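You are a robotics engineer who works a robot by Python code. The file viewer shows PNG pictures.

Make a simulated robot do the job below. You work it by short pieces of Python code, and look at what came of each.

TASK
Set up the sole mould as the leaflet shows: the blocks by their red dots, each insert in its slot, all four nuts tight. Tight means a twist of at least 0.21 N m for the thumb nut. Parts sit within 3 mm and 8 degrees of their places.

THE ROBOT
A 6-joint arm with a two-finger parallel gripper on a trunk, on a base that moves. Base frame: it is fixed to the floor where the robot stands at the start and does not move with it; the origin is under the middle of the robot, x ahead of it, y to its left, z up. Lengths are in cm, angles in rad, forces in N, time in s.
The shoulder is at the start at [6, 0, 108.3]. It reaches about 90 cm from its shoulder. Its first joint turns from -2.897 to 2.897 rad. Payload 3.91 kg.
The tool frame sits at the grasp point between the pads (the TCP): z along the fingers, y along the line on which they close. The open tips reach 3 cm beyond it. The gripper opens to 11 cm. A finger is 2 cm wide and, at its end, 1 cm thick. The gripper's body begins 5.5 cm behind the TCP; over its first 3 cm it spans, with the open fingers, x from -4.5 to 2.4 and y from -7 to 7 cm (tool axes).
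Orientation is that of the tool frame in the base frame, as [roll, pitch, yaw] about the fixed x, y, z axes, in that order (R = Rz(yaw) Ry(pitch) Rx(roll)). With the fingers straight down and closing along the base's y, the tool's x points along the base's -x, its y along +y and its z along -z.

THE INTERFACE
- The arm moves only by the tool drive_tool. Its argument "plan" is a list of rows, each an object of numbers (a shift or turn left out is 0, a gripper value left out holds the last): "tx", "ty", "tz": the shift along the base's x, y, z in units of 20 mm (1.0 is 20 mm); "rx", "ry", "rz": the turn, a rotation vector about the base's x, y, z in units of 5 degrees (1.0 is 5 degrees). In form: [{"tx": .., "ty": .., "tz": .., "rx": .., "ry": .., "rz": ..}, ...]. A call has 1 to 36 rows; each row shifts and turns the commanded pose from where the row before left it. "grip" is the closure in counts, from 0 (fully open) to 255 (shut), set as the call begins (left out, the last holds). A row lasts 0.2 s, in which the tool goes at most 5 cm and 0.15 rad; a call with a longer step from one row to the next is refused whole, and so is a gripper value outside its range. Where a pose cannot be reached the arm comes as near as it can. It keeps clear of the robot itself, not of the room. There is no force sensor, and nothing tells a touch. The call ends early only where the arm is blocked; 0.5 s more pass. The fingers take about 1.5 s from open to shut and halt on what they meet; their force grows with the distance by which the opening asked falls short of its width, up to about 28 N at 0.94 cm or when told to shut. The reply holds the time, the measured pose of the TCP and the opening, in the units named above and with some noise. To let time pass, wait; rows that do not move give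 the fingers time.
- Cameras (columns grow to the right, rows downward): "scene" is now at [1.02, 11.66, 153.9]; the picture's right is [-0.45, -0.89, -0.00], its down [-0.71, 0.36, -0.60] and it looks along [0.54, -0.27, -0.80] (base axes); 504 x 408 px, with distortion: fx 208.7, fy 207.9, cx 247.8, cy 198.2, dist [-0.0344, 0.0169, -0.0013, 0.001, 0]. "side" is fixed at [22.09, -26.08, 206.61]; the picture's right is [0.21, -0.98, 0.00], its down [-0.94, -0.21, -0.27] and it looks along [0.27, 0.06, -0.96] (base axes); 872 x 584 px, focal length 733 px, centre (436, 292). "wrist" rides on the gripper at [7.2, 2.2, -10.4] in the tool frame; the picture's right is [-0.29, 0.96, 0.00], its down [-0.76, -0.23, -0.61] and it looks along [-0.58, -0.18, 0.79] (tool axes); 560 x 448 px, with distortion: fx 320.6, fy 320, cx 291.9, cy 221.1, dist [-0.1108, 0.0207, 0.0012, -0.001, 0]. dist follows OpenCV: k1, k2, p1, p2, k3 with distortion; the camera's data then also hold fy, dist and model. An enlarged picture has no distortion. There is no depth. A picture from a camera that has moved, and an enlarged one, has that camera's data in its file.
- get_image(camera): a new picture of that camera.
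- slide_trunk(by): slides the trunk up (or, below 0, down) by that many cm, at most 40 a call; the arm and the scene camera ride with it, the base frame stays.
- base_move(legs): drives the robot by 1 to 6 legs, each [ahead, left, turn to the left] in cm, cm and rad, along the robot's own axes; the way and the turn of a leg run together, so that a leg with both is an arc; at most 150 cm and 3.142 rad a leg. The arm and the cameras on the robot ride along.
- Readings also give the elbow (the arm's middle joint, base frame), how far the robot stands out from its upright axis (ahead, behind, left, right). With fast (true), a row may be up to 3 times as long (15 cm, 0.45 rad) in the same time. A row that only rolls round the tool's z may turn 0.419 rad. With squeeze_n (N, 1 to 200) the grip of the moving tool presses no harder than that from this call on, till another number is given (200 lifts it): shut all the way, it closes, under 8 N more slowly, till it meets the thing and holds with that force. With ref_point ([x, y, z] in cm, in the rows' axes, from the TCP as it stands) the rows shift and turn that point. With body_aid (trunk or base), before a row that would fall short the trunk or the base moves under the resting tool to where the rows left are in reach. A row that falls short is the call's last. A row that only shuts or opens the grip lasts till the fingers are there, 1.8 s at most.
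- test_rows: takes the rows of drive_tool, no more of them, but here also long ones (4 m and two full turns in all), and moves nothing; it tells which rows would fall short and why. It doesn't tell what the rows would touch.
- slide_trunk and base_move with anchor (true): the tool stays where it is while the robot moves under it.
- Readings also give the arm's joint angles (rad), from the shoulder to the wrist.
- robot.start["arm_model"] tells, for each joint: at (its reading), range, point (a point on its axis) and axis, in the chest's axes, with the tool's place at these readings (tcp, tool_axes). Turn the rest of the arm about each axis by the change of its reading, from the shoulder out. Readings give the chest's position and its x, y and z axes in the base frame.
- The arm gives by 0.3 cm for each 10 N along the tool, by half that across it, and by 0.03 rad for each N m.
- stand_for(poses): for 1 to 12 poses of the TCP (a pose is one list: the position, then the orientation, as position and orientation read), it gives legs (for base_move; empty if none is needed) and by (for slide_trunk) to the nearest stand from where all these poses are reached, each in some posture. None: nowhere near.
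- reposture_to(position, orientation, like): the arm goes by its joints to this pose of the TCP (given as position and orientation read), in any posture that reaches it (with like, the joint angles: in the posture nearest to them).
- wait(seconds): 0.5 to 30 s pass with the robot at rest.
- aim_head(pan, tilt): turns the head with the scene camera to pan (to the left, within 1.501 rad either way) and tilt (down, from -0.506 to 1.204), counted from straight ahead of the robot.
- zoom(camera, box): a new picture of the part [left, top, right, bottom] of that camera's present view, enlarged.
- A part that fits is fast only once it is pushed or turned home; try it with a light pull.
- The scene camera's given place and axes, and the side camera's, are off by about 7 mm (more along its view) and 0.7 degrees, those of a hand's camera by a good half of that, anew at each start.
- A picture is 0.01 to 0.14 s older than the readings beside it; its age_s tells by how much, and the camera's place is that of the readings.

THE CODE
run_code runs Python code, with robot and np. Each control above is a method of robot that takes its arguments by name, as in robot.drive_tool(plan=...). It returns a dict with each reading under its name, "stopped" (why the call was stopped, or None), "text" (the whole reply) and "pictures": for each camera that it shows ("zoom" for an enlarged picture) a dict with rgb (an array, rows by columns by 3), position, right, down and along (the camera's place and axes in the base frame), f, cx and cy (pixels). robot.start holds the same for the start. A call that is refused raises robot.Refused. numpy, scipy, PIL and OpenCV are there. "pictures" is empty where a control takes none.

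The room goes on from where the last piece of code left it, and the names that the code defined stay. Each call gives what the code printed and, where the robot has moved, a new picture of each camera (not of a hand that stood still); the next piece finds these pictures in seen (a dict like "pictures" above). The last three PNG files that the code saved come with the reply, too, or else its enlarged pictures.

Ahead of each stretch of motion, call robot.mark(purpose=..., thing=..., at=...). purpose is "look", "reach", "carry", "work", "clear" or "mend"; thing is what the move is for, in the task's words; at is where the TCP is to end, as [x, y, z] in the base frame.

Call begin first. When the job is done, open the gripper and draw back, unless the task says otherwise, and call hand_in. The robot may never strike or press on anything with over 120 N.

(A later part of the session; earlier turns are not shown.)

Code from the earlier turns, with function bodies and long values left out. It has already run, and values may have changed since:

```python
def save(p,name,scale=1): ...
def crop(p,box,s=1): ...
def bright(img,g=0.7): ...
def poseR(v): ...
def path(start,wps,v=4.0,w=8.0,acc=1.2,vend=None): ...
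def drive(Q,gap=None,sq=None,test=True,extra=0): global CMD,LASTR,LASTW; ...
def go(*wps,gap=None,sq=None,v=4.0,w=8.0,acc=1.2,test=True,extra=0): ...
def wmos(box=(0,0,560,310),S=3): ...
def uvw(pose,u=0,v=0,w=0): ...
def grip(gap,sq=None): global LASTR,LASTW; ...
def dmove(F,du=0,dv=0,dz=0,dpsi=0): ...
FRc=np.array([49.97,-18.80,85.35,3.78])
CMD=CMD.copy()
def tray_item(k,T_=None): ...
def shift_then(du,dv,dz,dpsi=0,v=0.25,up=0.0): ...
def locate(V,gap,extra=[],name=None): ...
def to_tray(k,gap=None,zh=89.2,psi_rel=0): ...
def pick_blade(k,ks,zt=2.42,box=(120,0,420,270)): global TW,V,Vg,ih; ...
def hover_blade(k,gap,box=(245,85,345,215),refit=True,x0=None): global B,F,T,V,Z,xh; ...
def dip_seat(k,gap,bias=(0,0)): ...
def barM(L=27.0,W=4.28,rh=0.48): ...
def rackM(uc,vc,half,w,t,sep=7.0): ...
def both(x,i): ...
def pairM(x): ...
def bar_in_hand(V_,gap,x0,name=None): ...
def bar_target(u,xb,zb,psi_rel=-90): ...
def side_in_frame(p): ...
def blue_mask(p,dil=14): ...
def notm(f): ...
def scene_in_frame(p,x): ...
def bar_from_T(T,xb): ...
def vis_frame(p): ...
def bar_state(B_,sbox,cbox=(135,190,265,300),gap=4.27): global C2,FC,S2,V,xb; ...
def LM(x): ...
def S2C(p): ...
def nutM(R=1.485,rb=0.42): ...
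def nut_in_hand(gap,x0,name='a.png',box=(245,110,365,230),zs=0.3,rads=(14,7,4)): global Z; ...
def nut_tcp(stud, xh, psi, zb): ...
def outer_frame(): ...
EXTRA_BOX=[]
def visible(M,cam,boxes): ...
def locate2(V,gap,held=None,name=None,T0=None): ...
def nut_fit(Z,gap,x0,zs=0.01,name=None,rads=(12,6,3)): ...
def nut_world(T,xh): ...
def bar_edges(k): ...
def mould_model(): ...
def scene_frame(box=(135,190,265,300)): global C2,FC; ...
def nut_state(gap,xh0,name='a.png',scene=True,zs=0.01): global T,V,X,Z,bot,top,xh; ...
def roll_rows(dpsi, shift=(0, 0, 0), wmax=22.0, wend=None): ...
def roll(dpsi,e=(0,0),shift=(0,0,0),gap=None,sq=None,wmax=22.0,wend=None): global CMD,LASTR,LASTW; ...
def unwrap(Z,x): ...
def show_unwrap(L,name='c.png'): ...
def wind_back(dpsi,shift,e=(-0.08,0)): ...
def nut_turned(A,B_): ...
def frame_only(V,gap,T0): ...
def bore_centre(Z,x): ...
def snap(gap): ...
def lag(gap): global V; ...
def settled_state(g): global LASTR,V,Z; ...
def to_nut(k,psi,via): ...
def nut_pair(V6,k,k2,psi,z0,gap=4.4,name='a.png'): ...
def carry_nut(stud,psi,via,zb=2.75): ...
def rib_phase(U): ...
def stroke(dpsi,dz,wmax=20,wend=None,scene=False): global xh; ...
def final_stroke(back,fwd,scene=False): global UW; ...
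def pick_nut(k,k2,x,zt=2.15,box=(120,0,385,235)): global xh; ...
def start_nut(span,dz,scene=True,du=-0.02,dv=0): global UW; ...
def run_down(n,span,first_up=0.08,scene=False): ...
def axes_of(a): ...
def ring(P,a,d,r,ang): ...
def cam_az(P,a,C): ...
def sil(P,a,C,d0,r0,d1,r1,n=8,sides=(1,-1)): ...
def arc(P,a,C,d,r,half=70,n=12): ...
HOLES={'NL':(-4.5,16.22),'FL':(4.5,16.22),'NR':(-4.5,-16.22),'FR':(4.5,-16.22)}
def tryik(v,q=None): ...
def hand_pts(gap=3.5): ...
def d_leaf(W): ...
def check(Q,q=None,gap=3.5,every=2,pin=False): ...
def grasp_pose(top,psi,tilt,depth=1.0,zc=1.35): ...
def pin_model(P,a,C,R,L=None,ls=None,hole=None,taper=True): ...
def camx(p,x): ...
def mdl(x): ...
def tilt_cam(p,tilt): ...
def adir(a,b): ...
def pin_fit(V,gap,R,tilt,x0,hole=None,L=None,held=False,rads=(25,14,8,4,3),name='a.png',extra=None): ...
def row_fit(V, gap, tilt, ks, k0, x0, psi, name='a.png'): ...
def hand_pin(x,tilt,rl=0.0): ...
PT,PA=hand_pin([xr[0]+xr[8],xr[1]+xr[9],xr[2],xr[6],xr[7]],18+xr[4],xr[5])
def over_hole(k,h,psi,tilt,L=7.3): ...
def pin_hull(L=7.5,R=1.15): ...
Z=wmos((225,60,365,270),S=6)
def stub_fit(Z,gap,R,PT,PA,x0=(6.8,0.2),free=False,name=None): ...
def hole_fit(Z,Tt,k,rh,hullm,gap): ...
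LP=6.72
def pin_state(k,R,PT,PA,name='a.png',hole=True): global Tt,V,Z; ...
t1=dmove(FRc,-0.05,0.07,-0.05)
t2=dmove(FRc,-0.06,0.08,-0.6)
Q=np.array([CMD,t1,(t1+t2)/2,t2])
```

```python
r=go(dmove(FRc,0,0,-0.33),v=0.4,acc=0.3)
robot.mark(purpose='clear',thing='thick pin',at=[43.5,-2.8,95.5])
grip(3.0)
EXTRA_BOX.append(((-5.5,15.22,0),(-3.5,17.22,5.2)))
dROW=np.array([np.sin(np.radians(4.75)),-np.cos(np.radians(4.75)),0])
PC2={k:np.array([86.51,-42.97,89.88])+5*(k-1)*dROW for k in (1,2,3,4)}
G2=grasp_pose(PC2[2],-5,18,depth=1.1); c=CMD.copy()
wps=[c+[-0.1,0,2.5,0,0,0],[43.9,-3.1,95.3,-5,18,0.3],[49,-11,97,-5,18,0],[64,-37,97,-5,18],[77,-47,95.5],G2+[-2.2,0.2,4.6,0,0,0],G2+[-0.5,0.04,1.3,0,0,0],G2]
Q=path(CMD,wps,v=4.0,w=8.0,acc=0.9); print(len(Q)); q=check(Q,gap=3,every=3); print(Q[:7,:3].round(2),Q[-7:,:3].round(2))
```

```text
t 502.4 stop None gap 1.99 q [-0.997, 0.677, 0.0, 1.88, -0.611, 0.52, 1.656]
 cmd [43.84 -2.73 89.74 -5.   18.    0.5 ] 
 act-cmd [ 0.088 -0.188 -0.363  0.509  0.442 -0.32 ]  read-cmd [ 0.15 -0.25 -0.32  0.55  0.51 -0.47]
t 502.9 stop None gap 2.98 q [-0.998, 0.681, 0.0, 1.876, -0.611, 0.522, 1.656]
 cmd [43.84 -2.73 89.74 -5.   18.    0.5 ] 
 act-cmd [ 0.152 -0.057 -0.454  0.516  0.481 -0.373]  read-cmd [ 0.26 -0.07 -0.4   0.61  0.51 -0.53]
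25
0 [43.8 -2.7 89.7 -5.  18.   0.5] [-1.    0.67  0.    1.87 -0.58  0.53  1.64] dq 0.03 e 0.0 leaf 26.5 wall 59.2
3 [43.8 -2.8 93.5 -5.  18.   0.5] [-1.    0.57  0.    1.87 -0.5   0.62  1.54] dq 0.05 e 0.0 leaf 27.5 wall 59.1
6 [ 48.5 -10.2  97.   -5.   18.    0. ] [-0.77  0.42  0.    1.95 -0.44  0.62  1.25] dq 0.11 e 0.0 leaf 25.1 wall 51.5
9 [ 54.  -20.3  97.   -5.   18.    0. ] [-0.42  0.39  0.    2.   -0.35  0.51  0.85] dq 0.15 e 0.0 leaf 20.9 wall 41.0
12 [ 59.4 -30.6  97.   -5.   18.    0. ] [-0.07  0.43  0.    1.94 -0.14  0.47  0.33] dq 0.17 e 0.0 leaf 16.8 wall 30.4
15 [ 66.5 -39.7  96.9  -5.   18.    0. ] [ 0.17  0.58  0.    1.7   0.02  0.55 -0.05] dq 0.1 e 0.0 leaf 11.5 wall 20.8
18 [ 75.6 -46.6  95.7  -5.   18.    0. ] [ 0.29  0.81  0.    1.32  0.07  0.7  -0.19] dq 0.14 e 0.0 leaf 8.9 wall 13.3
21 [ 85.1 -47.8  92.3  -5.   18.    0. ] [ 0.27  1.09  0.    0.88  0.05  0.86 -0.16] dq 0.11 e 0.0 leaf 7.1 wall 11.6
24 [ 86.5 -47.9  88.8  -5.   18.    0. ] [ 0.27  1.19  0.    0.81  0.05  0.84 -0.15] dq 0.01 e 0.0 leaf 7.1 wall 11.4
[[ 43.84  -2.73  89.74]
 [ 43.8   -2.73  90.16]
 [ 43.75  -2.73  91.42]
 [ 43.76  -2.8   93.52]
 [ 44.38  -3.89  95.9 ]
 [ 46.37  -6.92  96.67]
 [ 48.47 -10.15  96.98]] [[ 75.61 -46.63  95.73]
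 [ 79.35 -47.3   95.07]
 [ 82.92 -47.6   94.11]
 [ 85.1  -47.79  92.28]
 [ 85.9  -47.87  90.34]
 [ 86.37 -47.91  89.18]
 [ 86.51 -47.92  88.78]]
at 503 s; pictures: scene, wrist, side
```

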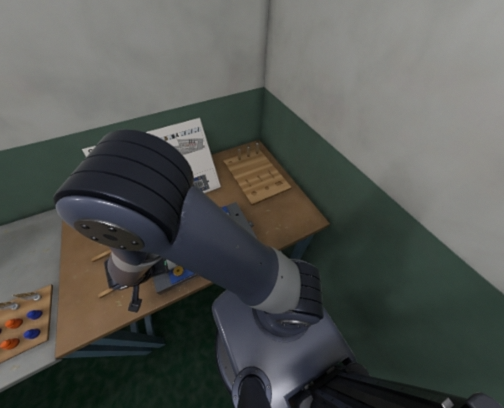

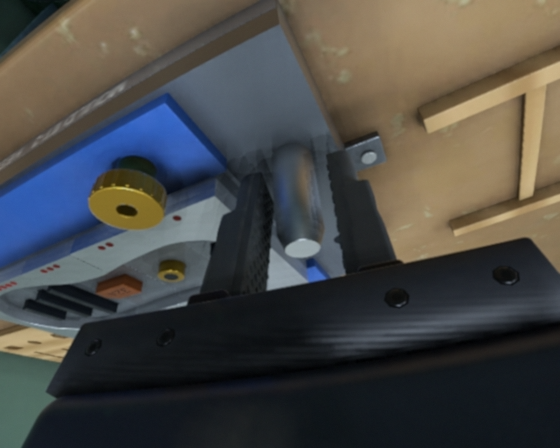

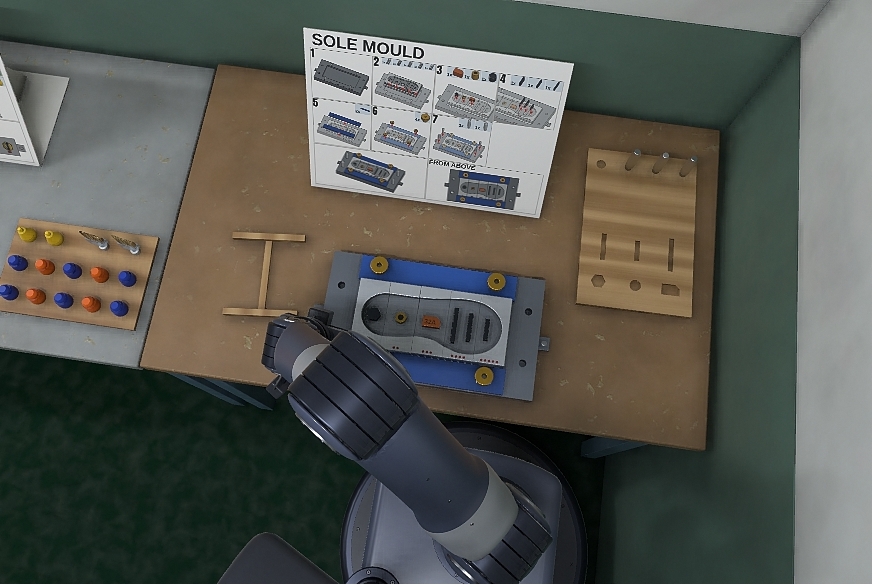

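```python
wps=[c+[-0.1,0,2.5,0,0,0],[43.75,-2.8,95.4,-5,18,0.3],[49,-11,97.2,-5,18,0],[64,-37,97,-5,18],[77,-47,95.5],G2+[-2.2,0.2,4.6,0,0,0],G2+[-0.5,0.04,1.3,0,0,0],G2]
Q=path(CMD,wps,v=3.8,w=8.0,acc=0.8); print(Q[:7,:3].round(2))
robot.mark(purpose='reach',thing='thin pin for the far-left hole',at=G2[:3].round(1).tolist())
r=drive(Q,extra=2)
V=wmos((90,110,350,310),S=5)
xr=row_fit(V,r['finger_gap'],18,(2,3,4),2,[0.42,0,1.1],-5)
```

```text
[[43.84 -2.73 89.74]
 [43.81 -2.73 90.13]
 [43.75 -2.73 91.29]
 [43.74 -2.74 93.23]
 [43.92 -3.08 95.8 ]
 [45.74 -5.88 96.72]
 [47.75 -9.   97.12]]
t 509.0 stop None gap 2.98 q [0.269, 1.192, 0.0, 0.806, 0.054, 0.826, -0.168]
 cmd [ 86.51 -47.92  88.78  -5.    18.     0.  ] 
 act-cmd [ 0.005 -0.048 -0.464  0.756  0.142 -0.368]  read-cmd [ 0.17 -0.14 -0.52  0.73  0.22 -0.15]
  fit [ 0.407  0.054  1.185  9.067  0.401 -0.533 -0.328  0.16  -0.018  0.011] n [207] med 0.4
at 509 s; pictures: scene, wrist, side, a.png
```

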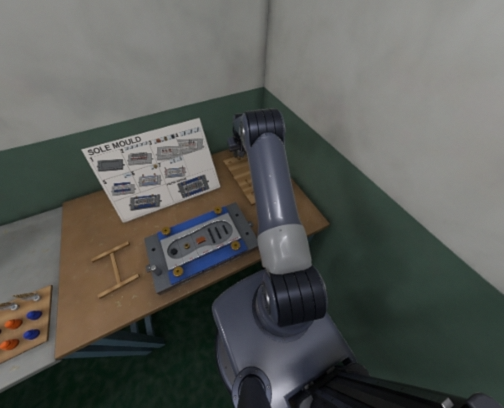

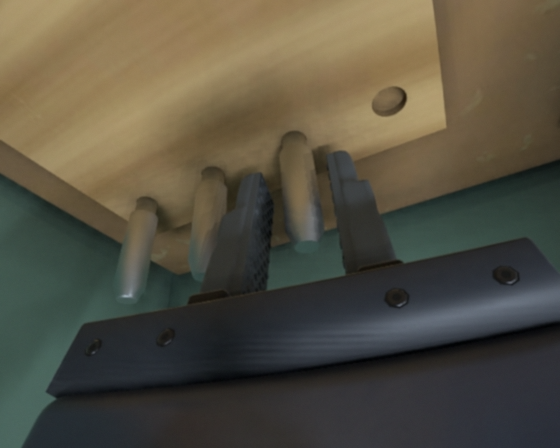

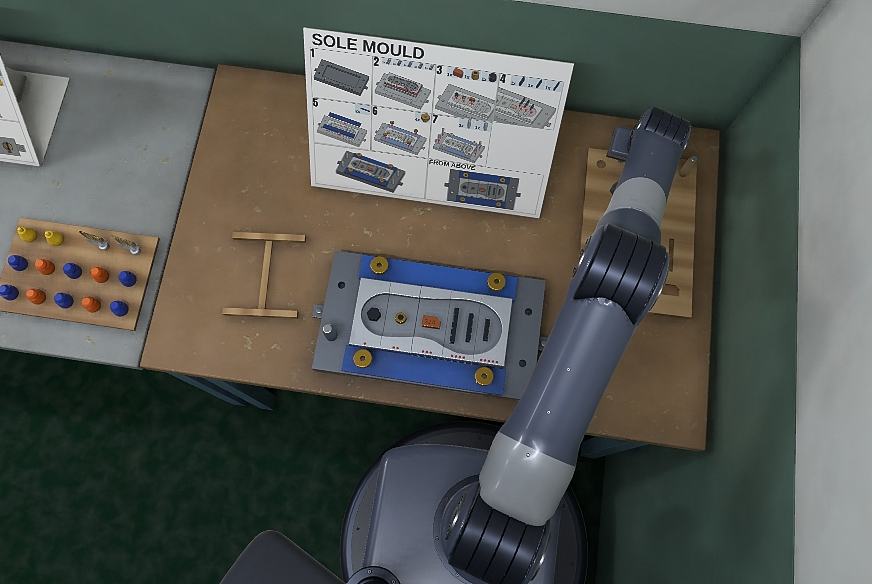

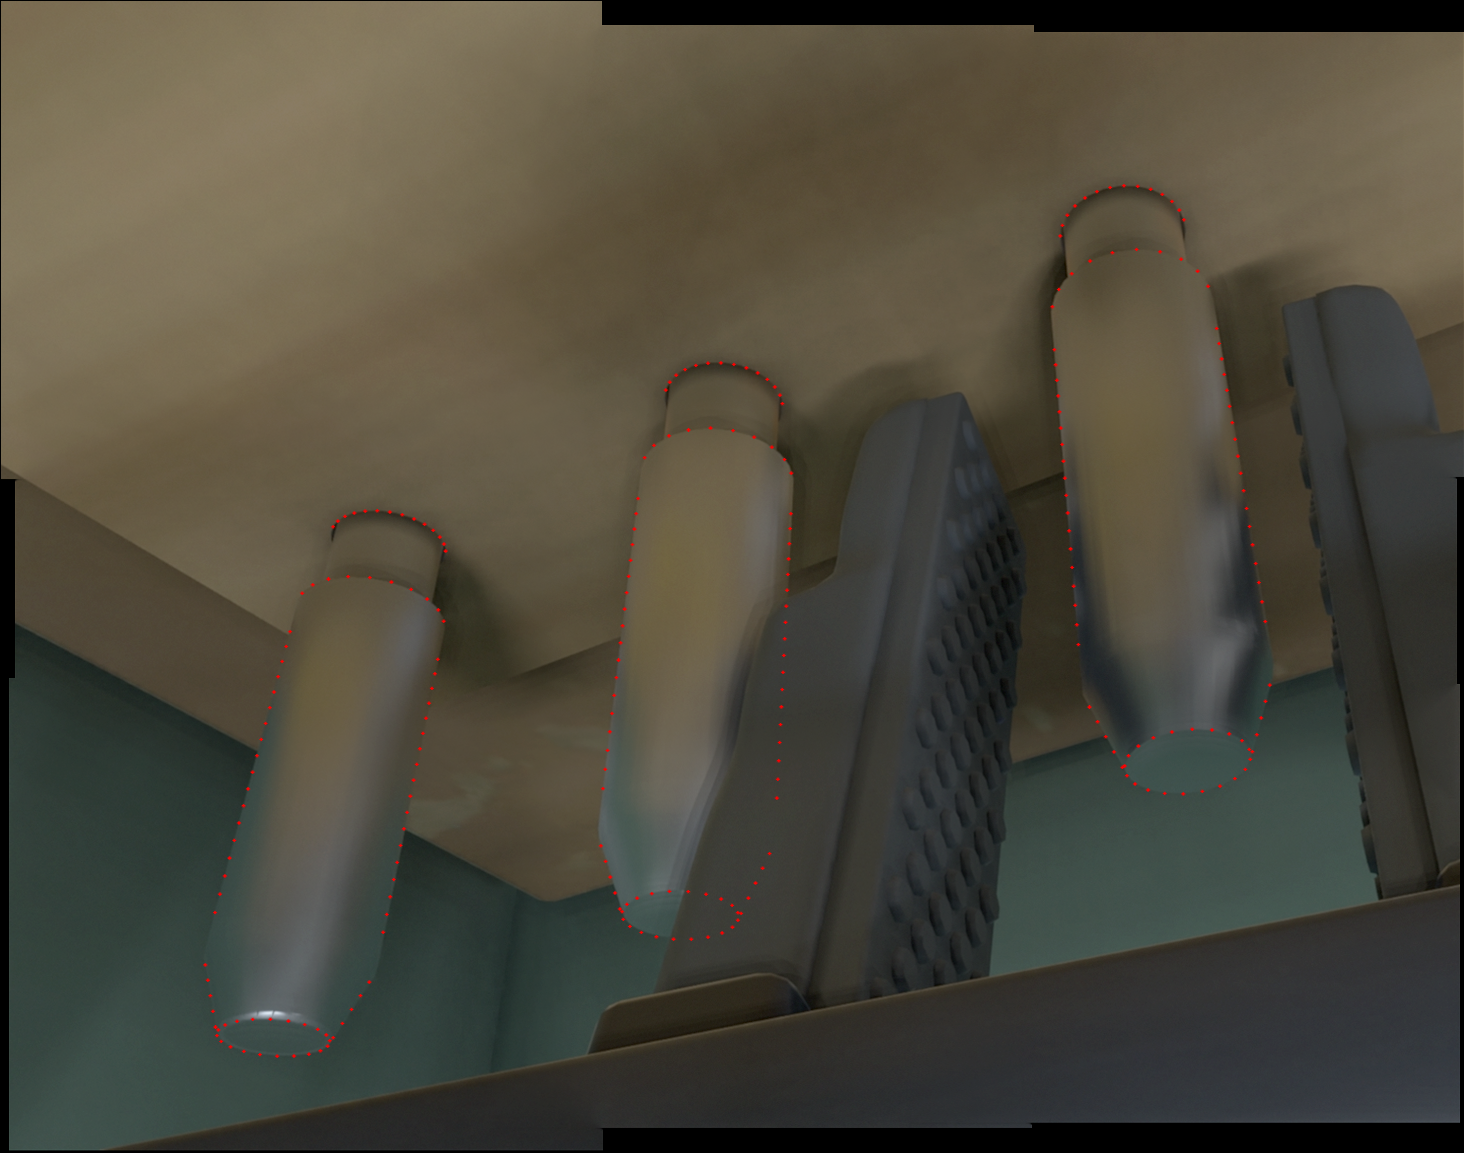

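```python
r=grip(0,sq=200)
V=wmos((90,110,350,310),S=5)
xr=row_fit(V,r['finger_gap'],18,(2,3,4),2,[0.42,0,1.15],-5)
PT,PA=hand_pin([xr[0]+xr[8],xr[1]+xr[9],xr[2],xr[6],xr[7]],18+xr[4],xr[5]); print(PT,PA)
def over_hole(k,h,psi,tilt,rl=0.0,dtrue=(0.02,-0.08,-0.35,0.55,0.55,-0.6)):
    d=np.array(dtrue); Rm=poseR([0,0,0,psi+d[3],tilt+d[4],rl+d[5]]); b=Rm@(PT-LP*PA)
    return np.array([*(uvw(FRc,HOLES[k][0]-d[0],HOLES[k][1]-d[1],h-d[2])-b),psi,tilt,rl])
T2=over_hole('FL',0.65,-5,17.7,0.5); print(T2)
c=CMD.copy()
wps=[c+[0,0,1.6,0,0,0],c+[-1.2,0.1,4.5,0,0,0],[75,-46,96,-5,18],[65,-35,96.8,-5,18],[56.5,-10,96.6,-5,17.8,0.4],T2+[0.2,-0.6,2.4,0,0,0],T2]
Q=path(CMD,wps,v=3.6,w=8.0,acc=0.8); print(len(Q)); q=check(Q,pin=True,gap=2,every=3); print(Q[-7:,:3].round(2))
```

```text
t 509.8 stop None gap 1.5 q [0.271, 1.194, 0.0, 0.803, 0.056, 0.829, -0.169]
 cmd [ 86.51 -47.92  88.78  -5.    18.     0.  ] 
 act-cmd [ 0.075  0.163 -0.392  0.804  0.112 -0.296]  read-cmd [ 0.21 -0.13 -0.51  0.78  0.22 -0.26]
  fit [ 0.428 -0.006  1.15   9.014  0.298 -0.441 -0.125  0.419  0.034  0.001] n [191] med 0.42
[-0.80061494 -0.01221452 -0.94660268] [-0.31188137  0.0000116  -0.95012105]
[52.89581801 -2.18169813 91.92025428 -5.         17.7         0.5       ]
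25
0 [ 86.5 -47.9  88.8  -5.   18.    0. ] [ 0.27  1.19  0.    0.81  0.05  0.84 -0.15] dq 0.02 e 0.0 leaf 7.1 wall 11.4
3 [ 86.  -47.9  92.2  -5.   18.    0. ] [ 0.27  1.12  0.    0.83  0.05  0.88 -0.15] dq 0.04 e 0.0 leaf 7.2 wall 11.4
6 [ 77.6 -46.7  95.6  -5.   18.    0. ] [ 0.28  0.85  0.    1.24  0.06  0.74 -0.18] dq 0.15 e 0.0 leaf 7.9 wall 13.2
9 [ 69.  -41.1  96.6  -5.   18.    0. ] [ 0.2   0.64  0.    1.61  0.03  0.59 -0.08] dq 0.1 e 0.0 leaf 10.3 wall 19.3
12 [ 63.6 -32.1  96.8  -5.   18.    0. ] [-0.02  0.52  0.    1.81 -0.1   0.51  0.24] dq 0.13 e 0.0 leaf 13.2 wall 28.6
15 [ 60.3 -22.   96.8  -5.   17.9   0.2] [-0.3   0.49  0.    1.84 -0.26  0.53  0.65] dq 0.13 e 0.0 leaf 15.5 wall 38.9
18 [ 57.2 -11.9  96.6  -5.   17.8   0.4] [-0.57  0.54  0.    1.77 -0.35  0.61  0.98] dq 0.1 e 0.0 leaf 17.5 wall 49.1
21 [53.4 -3.4 94.9 -5.  17.7  0.5] [-0.79  0.63  0.    1.69 -0.4   0.67  1.23] dq 0.07 e 0.0 leaf 19.5 wall 57.9
24 [52.9 -2.2 91.9 -5.  17.7  0.5] [-0.82  0.71  0.    1.67 -0.44  0.62  1.3 ] dq 0.01 e 0.0 leaf 18.5 wall 59.1
[[ 57.23 -11.92  96.64]
 [ 55.91  -8.66  96.5 ]
 [ 54.48  -5.66  95.89]
 [ 53.38  -3.43  94.92]
 [ 52.97  -2.4   93.43]
 [ 52.9   -2.2   92.3 ]
 [ 52.9   -2.18  91.92]]
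at 510 s; pictures: scene, wrist, side, a.png
```

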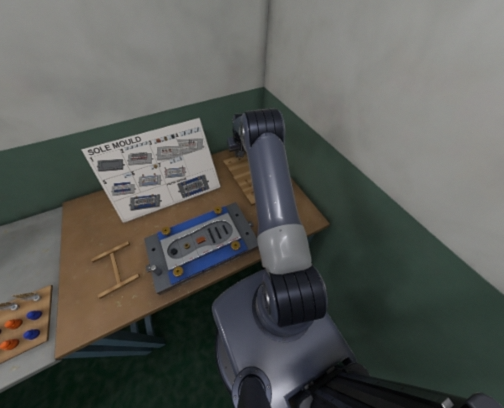

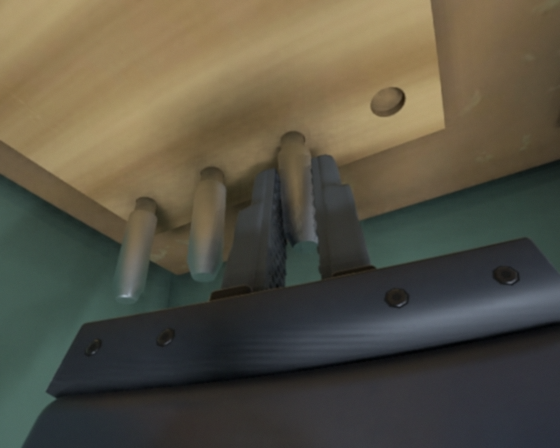

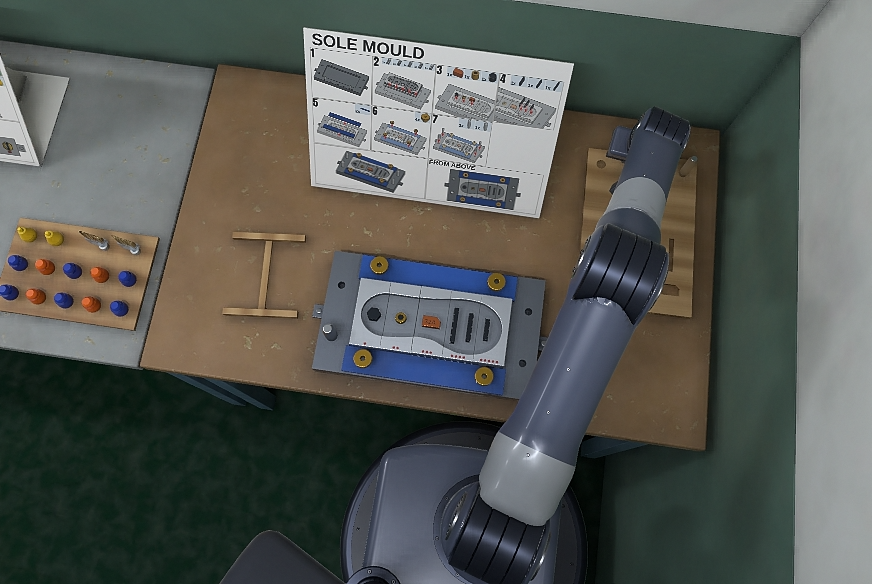

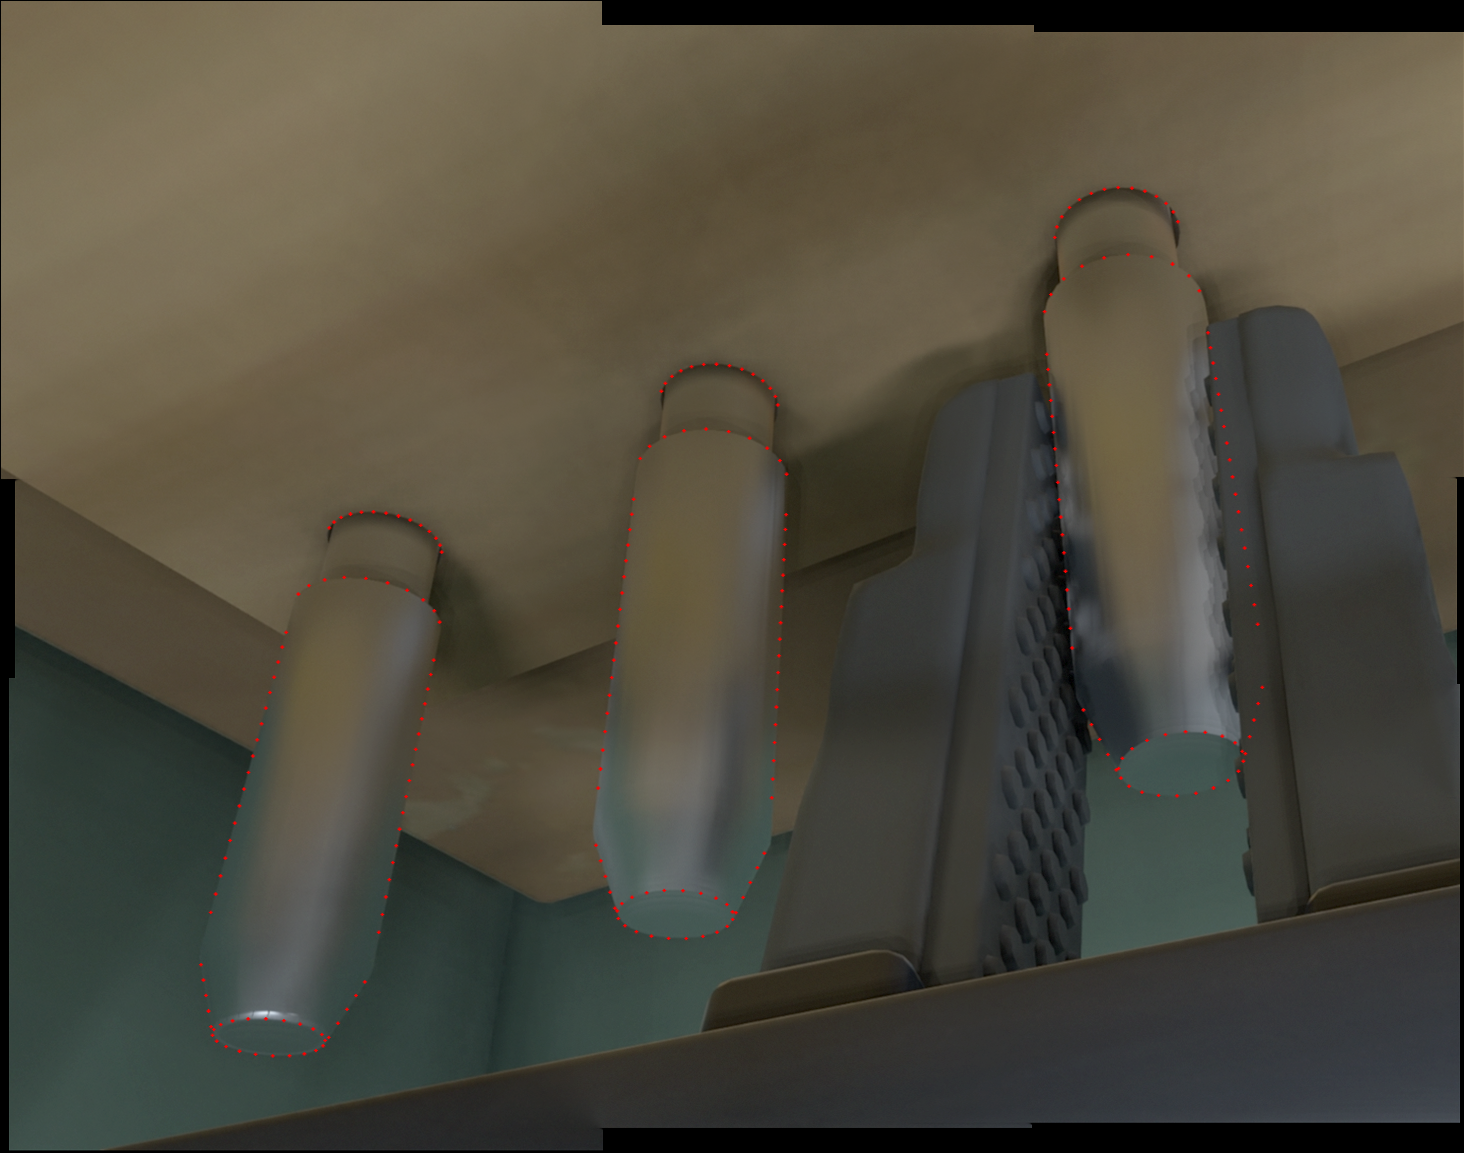

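```python
robot.mark(purpose='carry',thing='thin pin for the far-left hole',at=(T2[:3]-[0,0,2.2]).round(1).tolist())
r=drive(Q,extra=2)
bot,err,ax=pin_state('FL',0.8,PT,PA)
save(bright(crop(Z,(300,200,720,650),2.4)['rgb'],0.6),'b.png')
```

```text
t 515.7 stop None gap 1.5 q [-0.813, 0.717, 0.0, 1.676, -0.452, 0.609, 1.302]
 cmd [52.9  -2.18 91.92 -5.   17.7   0.5 ] 
 act-cmd [ 0.038  0.045 -0.416  0.519  0.233 -0.443]  read-cmd [ 0.26 -0.04 -0.4   0.61  0.29 -0.41]
  tool [ 4.081 16.49   6.308 -8.229 18.221 -0.052] inliers 191 of 299  true-cmd [ 0.066  0.101 -0.262  0.551  0.521 -0.552]
  fit [-0.01   0.004  0.005 -0.064  6.72   0.21 ] n [76] med 0.62
  fit [ 4.55  16.21   0.651] n [37] med 0.12
  bottom z 0.742 shoulder z 2.262 off hole [-0.01  0.2 ] lean [-0.1   0.07]
at 516 s; pictures: scene, wrist, side, a.png, b.png
```

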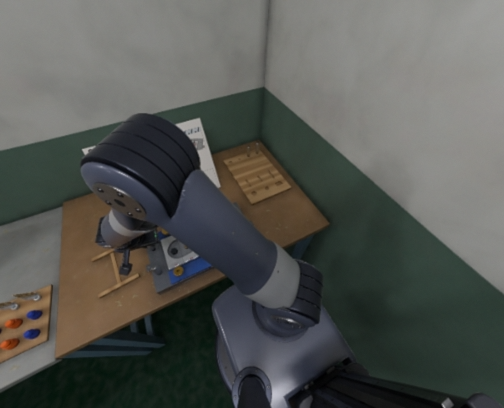

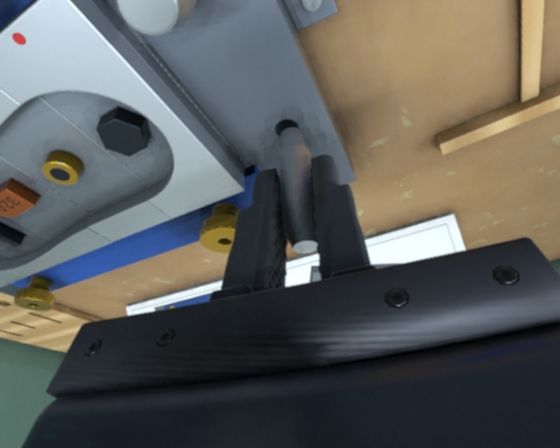

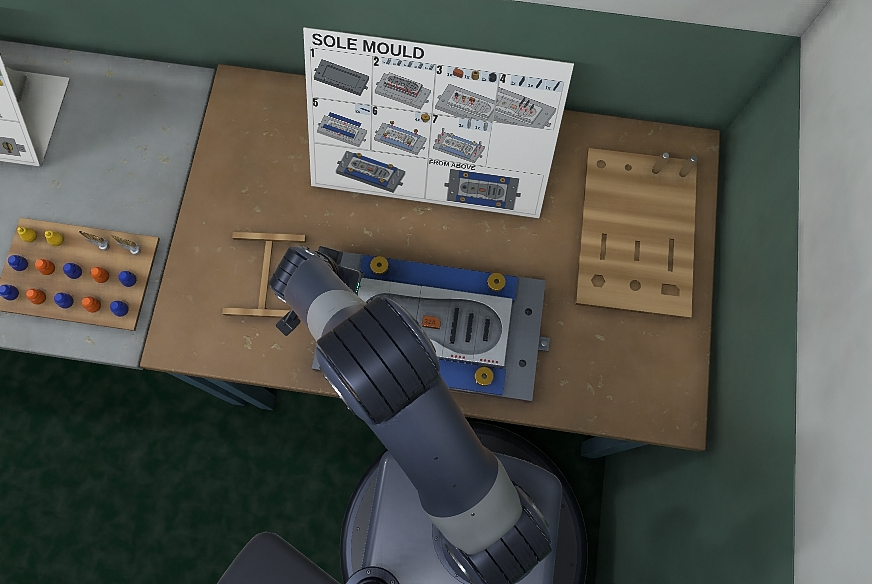

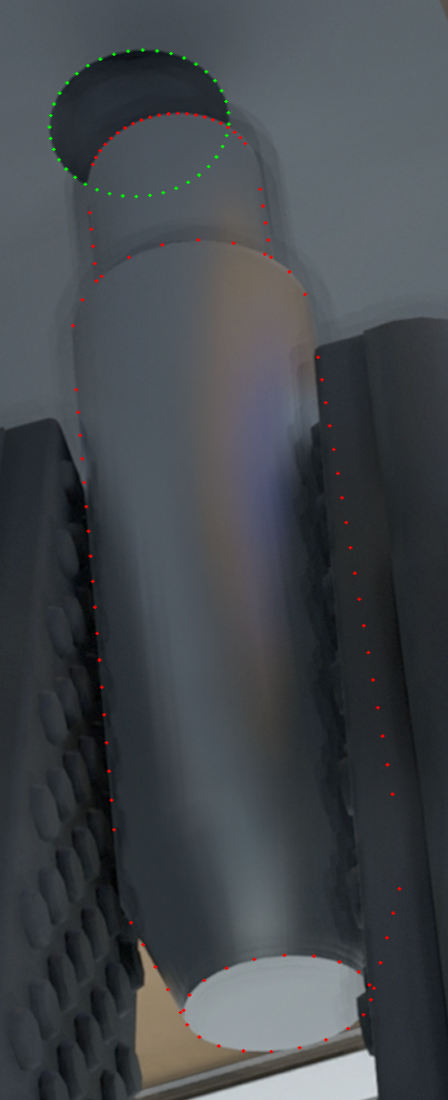

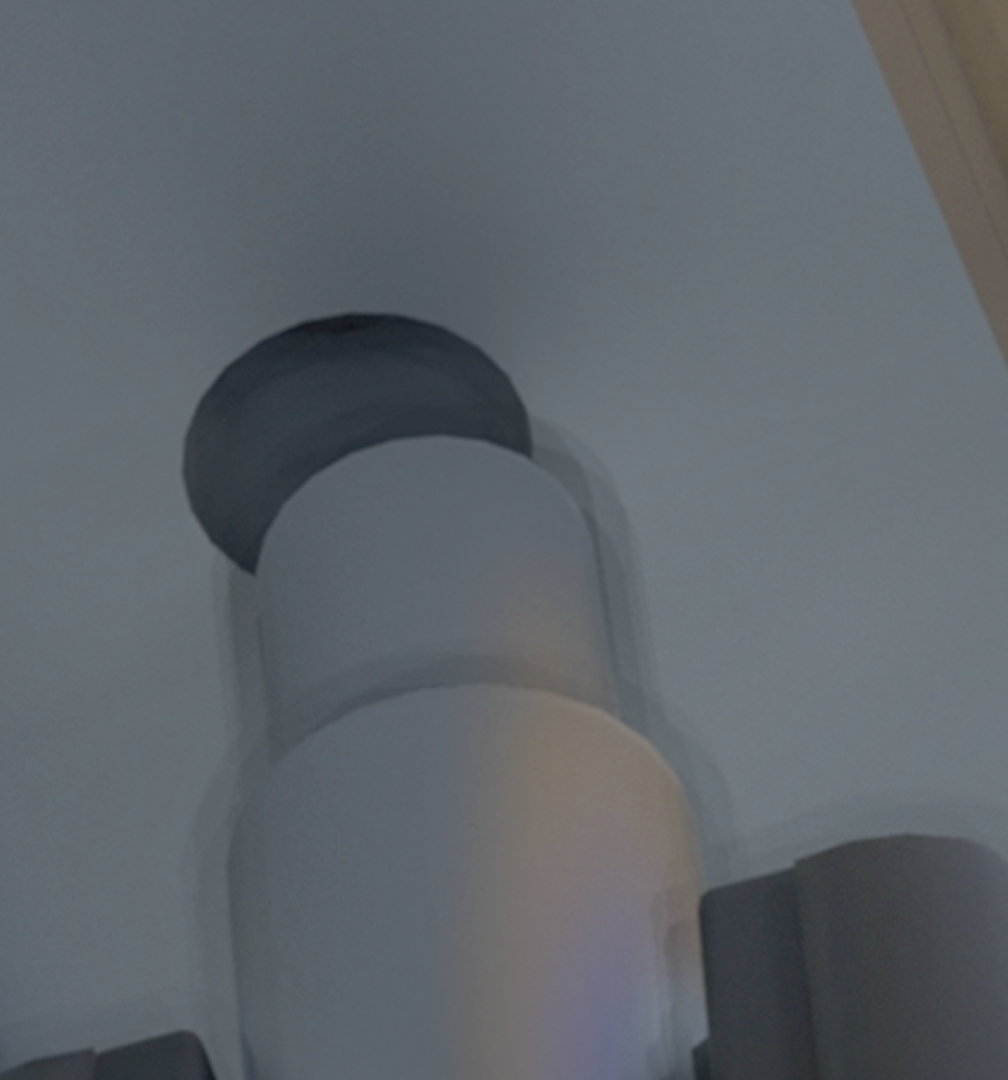

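```python
r=go(dmove(FRc,-0.02,-0.2,-0.48),v=0.6,acc=0.4,extra=2)
bot,err,ax=pin_state('FL',0.8,PT,PA)
save(bright(crop(Z,(300,200,720,650),2.4)['rgb'],0.6),'b.png')
```

```text
t 516.8 stop None gap 1.5 q [-0.812, 0.723, 0.0, 1.682, -0.461, 0.595, 1.312]
 cmd [52.89 -2.38 91.44 -5.   17.7   0.5 ] 
 act-cmd [ 0.079 -0.015 -0.305  0.571  0.308 -0.38 ]  read-cmd [ 0.15 -0.21 -0.4   0.61  0.29 -0.41]
  tool [ 4.035 16.195  5.898 -8.221 18.232 -0.005] inliers 197 of 287  true-cmd [ 0.04   0.005 -0.193  0.559  0.532 -0.505]
  fit [-0.021  0.009  0.013 -0.127  6.72   0.21 ] n [72] med 0.65
  bottom z 0.34 shoulder z 1.86 off hole [-0.06  -0.085] lean [-0.18  0.03]
at 517 s; pictures: scene, wrist, side, a.png, b.png
```

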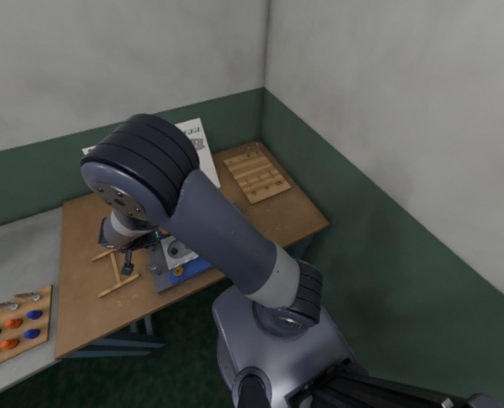

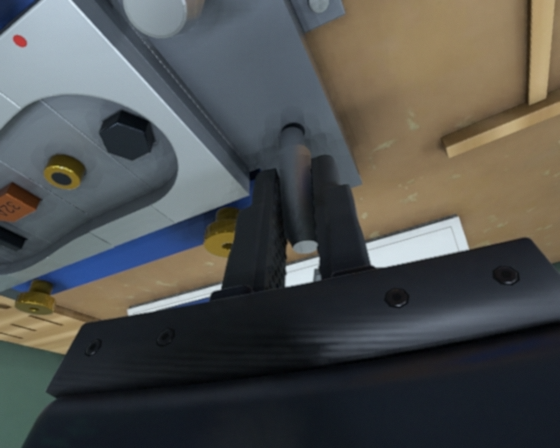

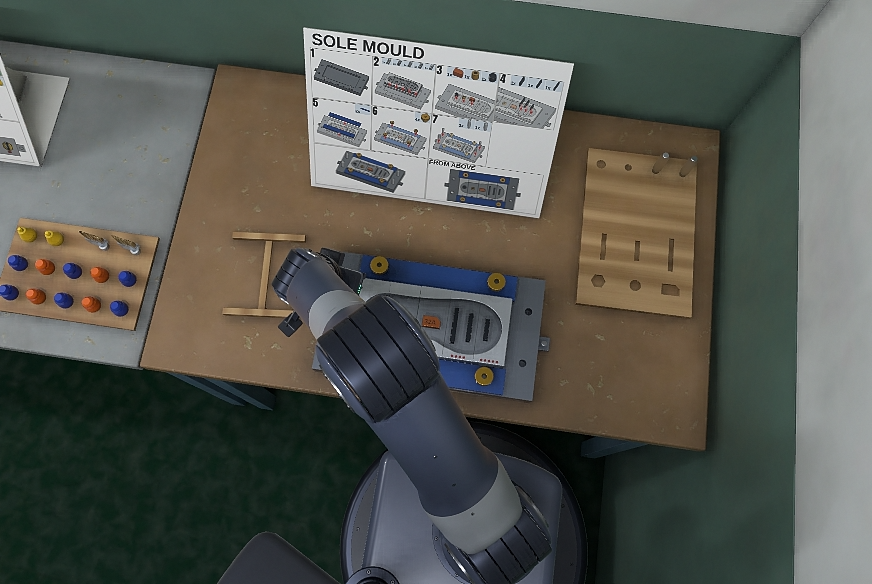

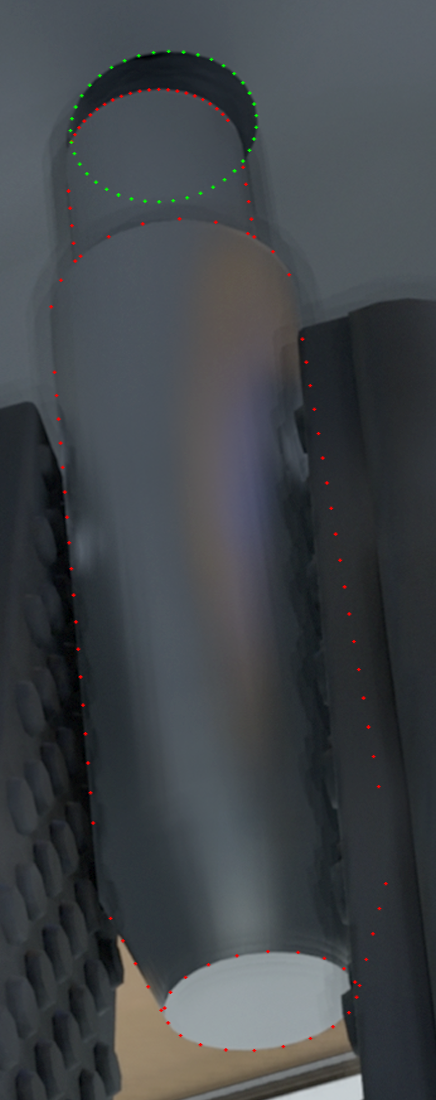

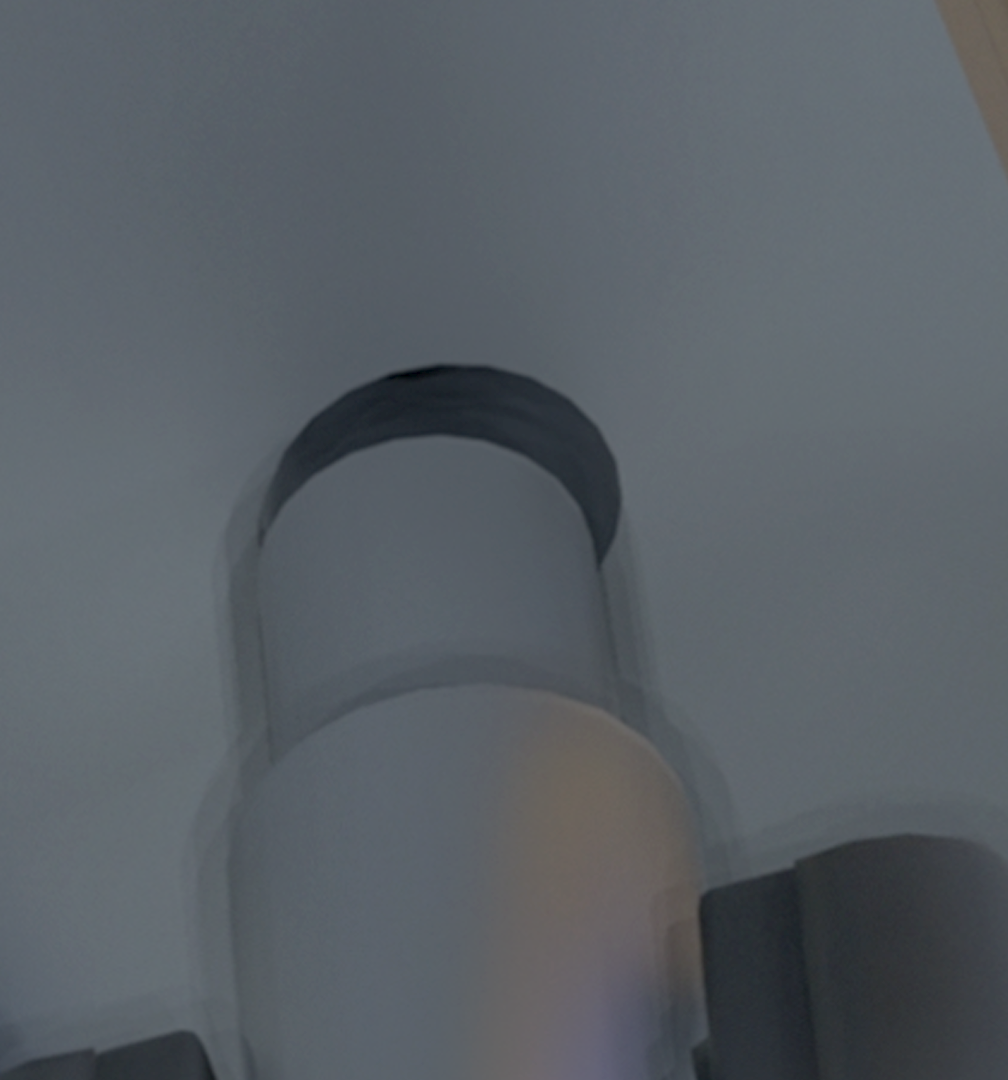

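```python
t1=dmove(FRc,0.03,0.07,-0.12); t2=dmove(FRc,0.035,0.075,-0.66)
Q=np.array([CMD,t1,(t1+t2)/2,t2]); r=drive(Q,extra=2)
bot,err,ax=pin_state('FL',0.8,PT,PA)
save(bright(crop(Z,(300,200,720,650),2.4)['rgb'],0.6),'b.png')
```

```text
t 517.9 stop None gap 1.5 q [-0.815, 0.74, 0.0, 1.682, -0.475, 0.581, 1.33]
 cmd [52.92 -2.31 90.78 -5.   17.7   0.5 ] 
 act-cmd [ 0.003 -0.109 -0.357  0.551  0.281 -0.457]  read-cmd [ 0.3  -0.08 -0.42  0.5   0.41 -0.47]
  tool [ 4.011 16.303  5.165 -8.195 18.223 -0.048] inliers 183 of 274  true-cmd [-0.019  0.039 -0.265  0.585  0.523 -0.548]
  fit [ 0.025 -0.007 -0.021  0.115] n [45] med 0.39
  bottom z -0.426 shoulder z 1.094 off hole [-0.061 -0.001] lean [0.07 0.04]
at 518 s; pictures: scene, wrist, side, a.png, b.png
```

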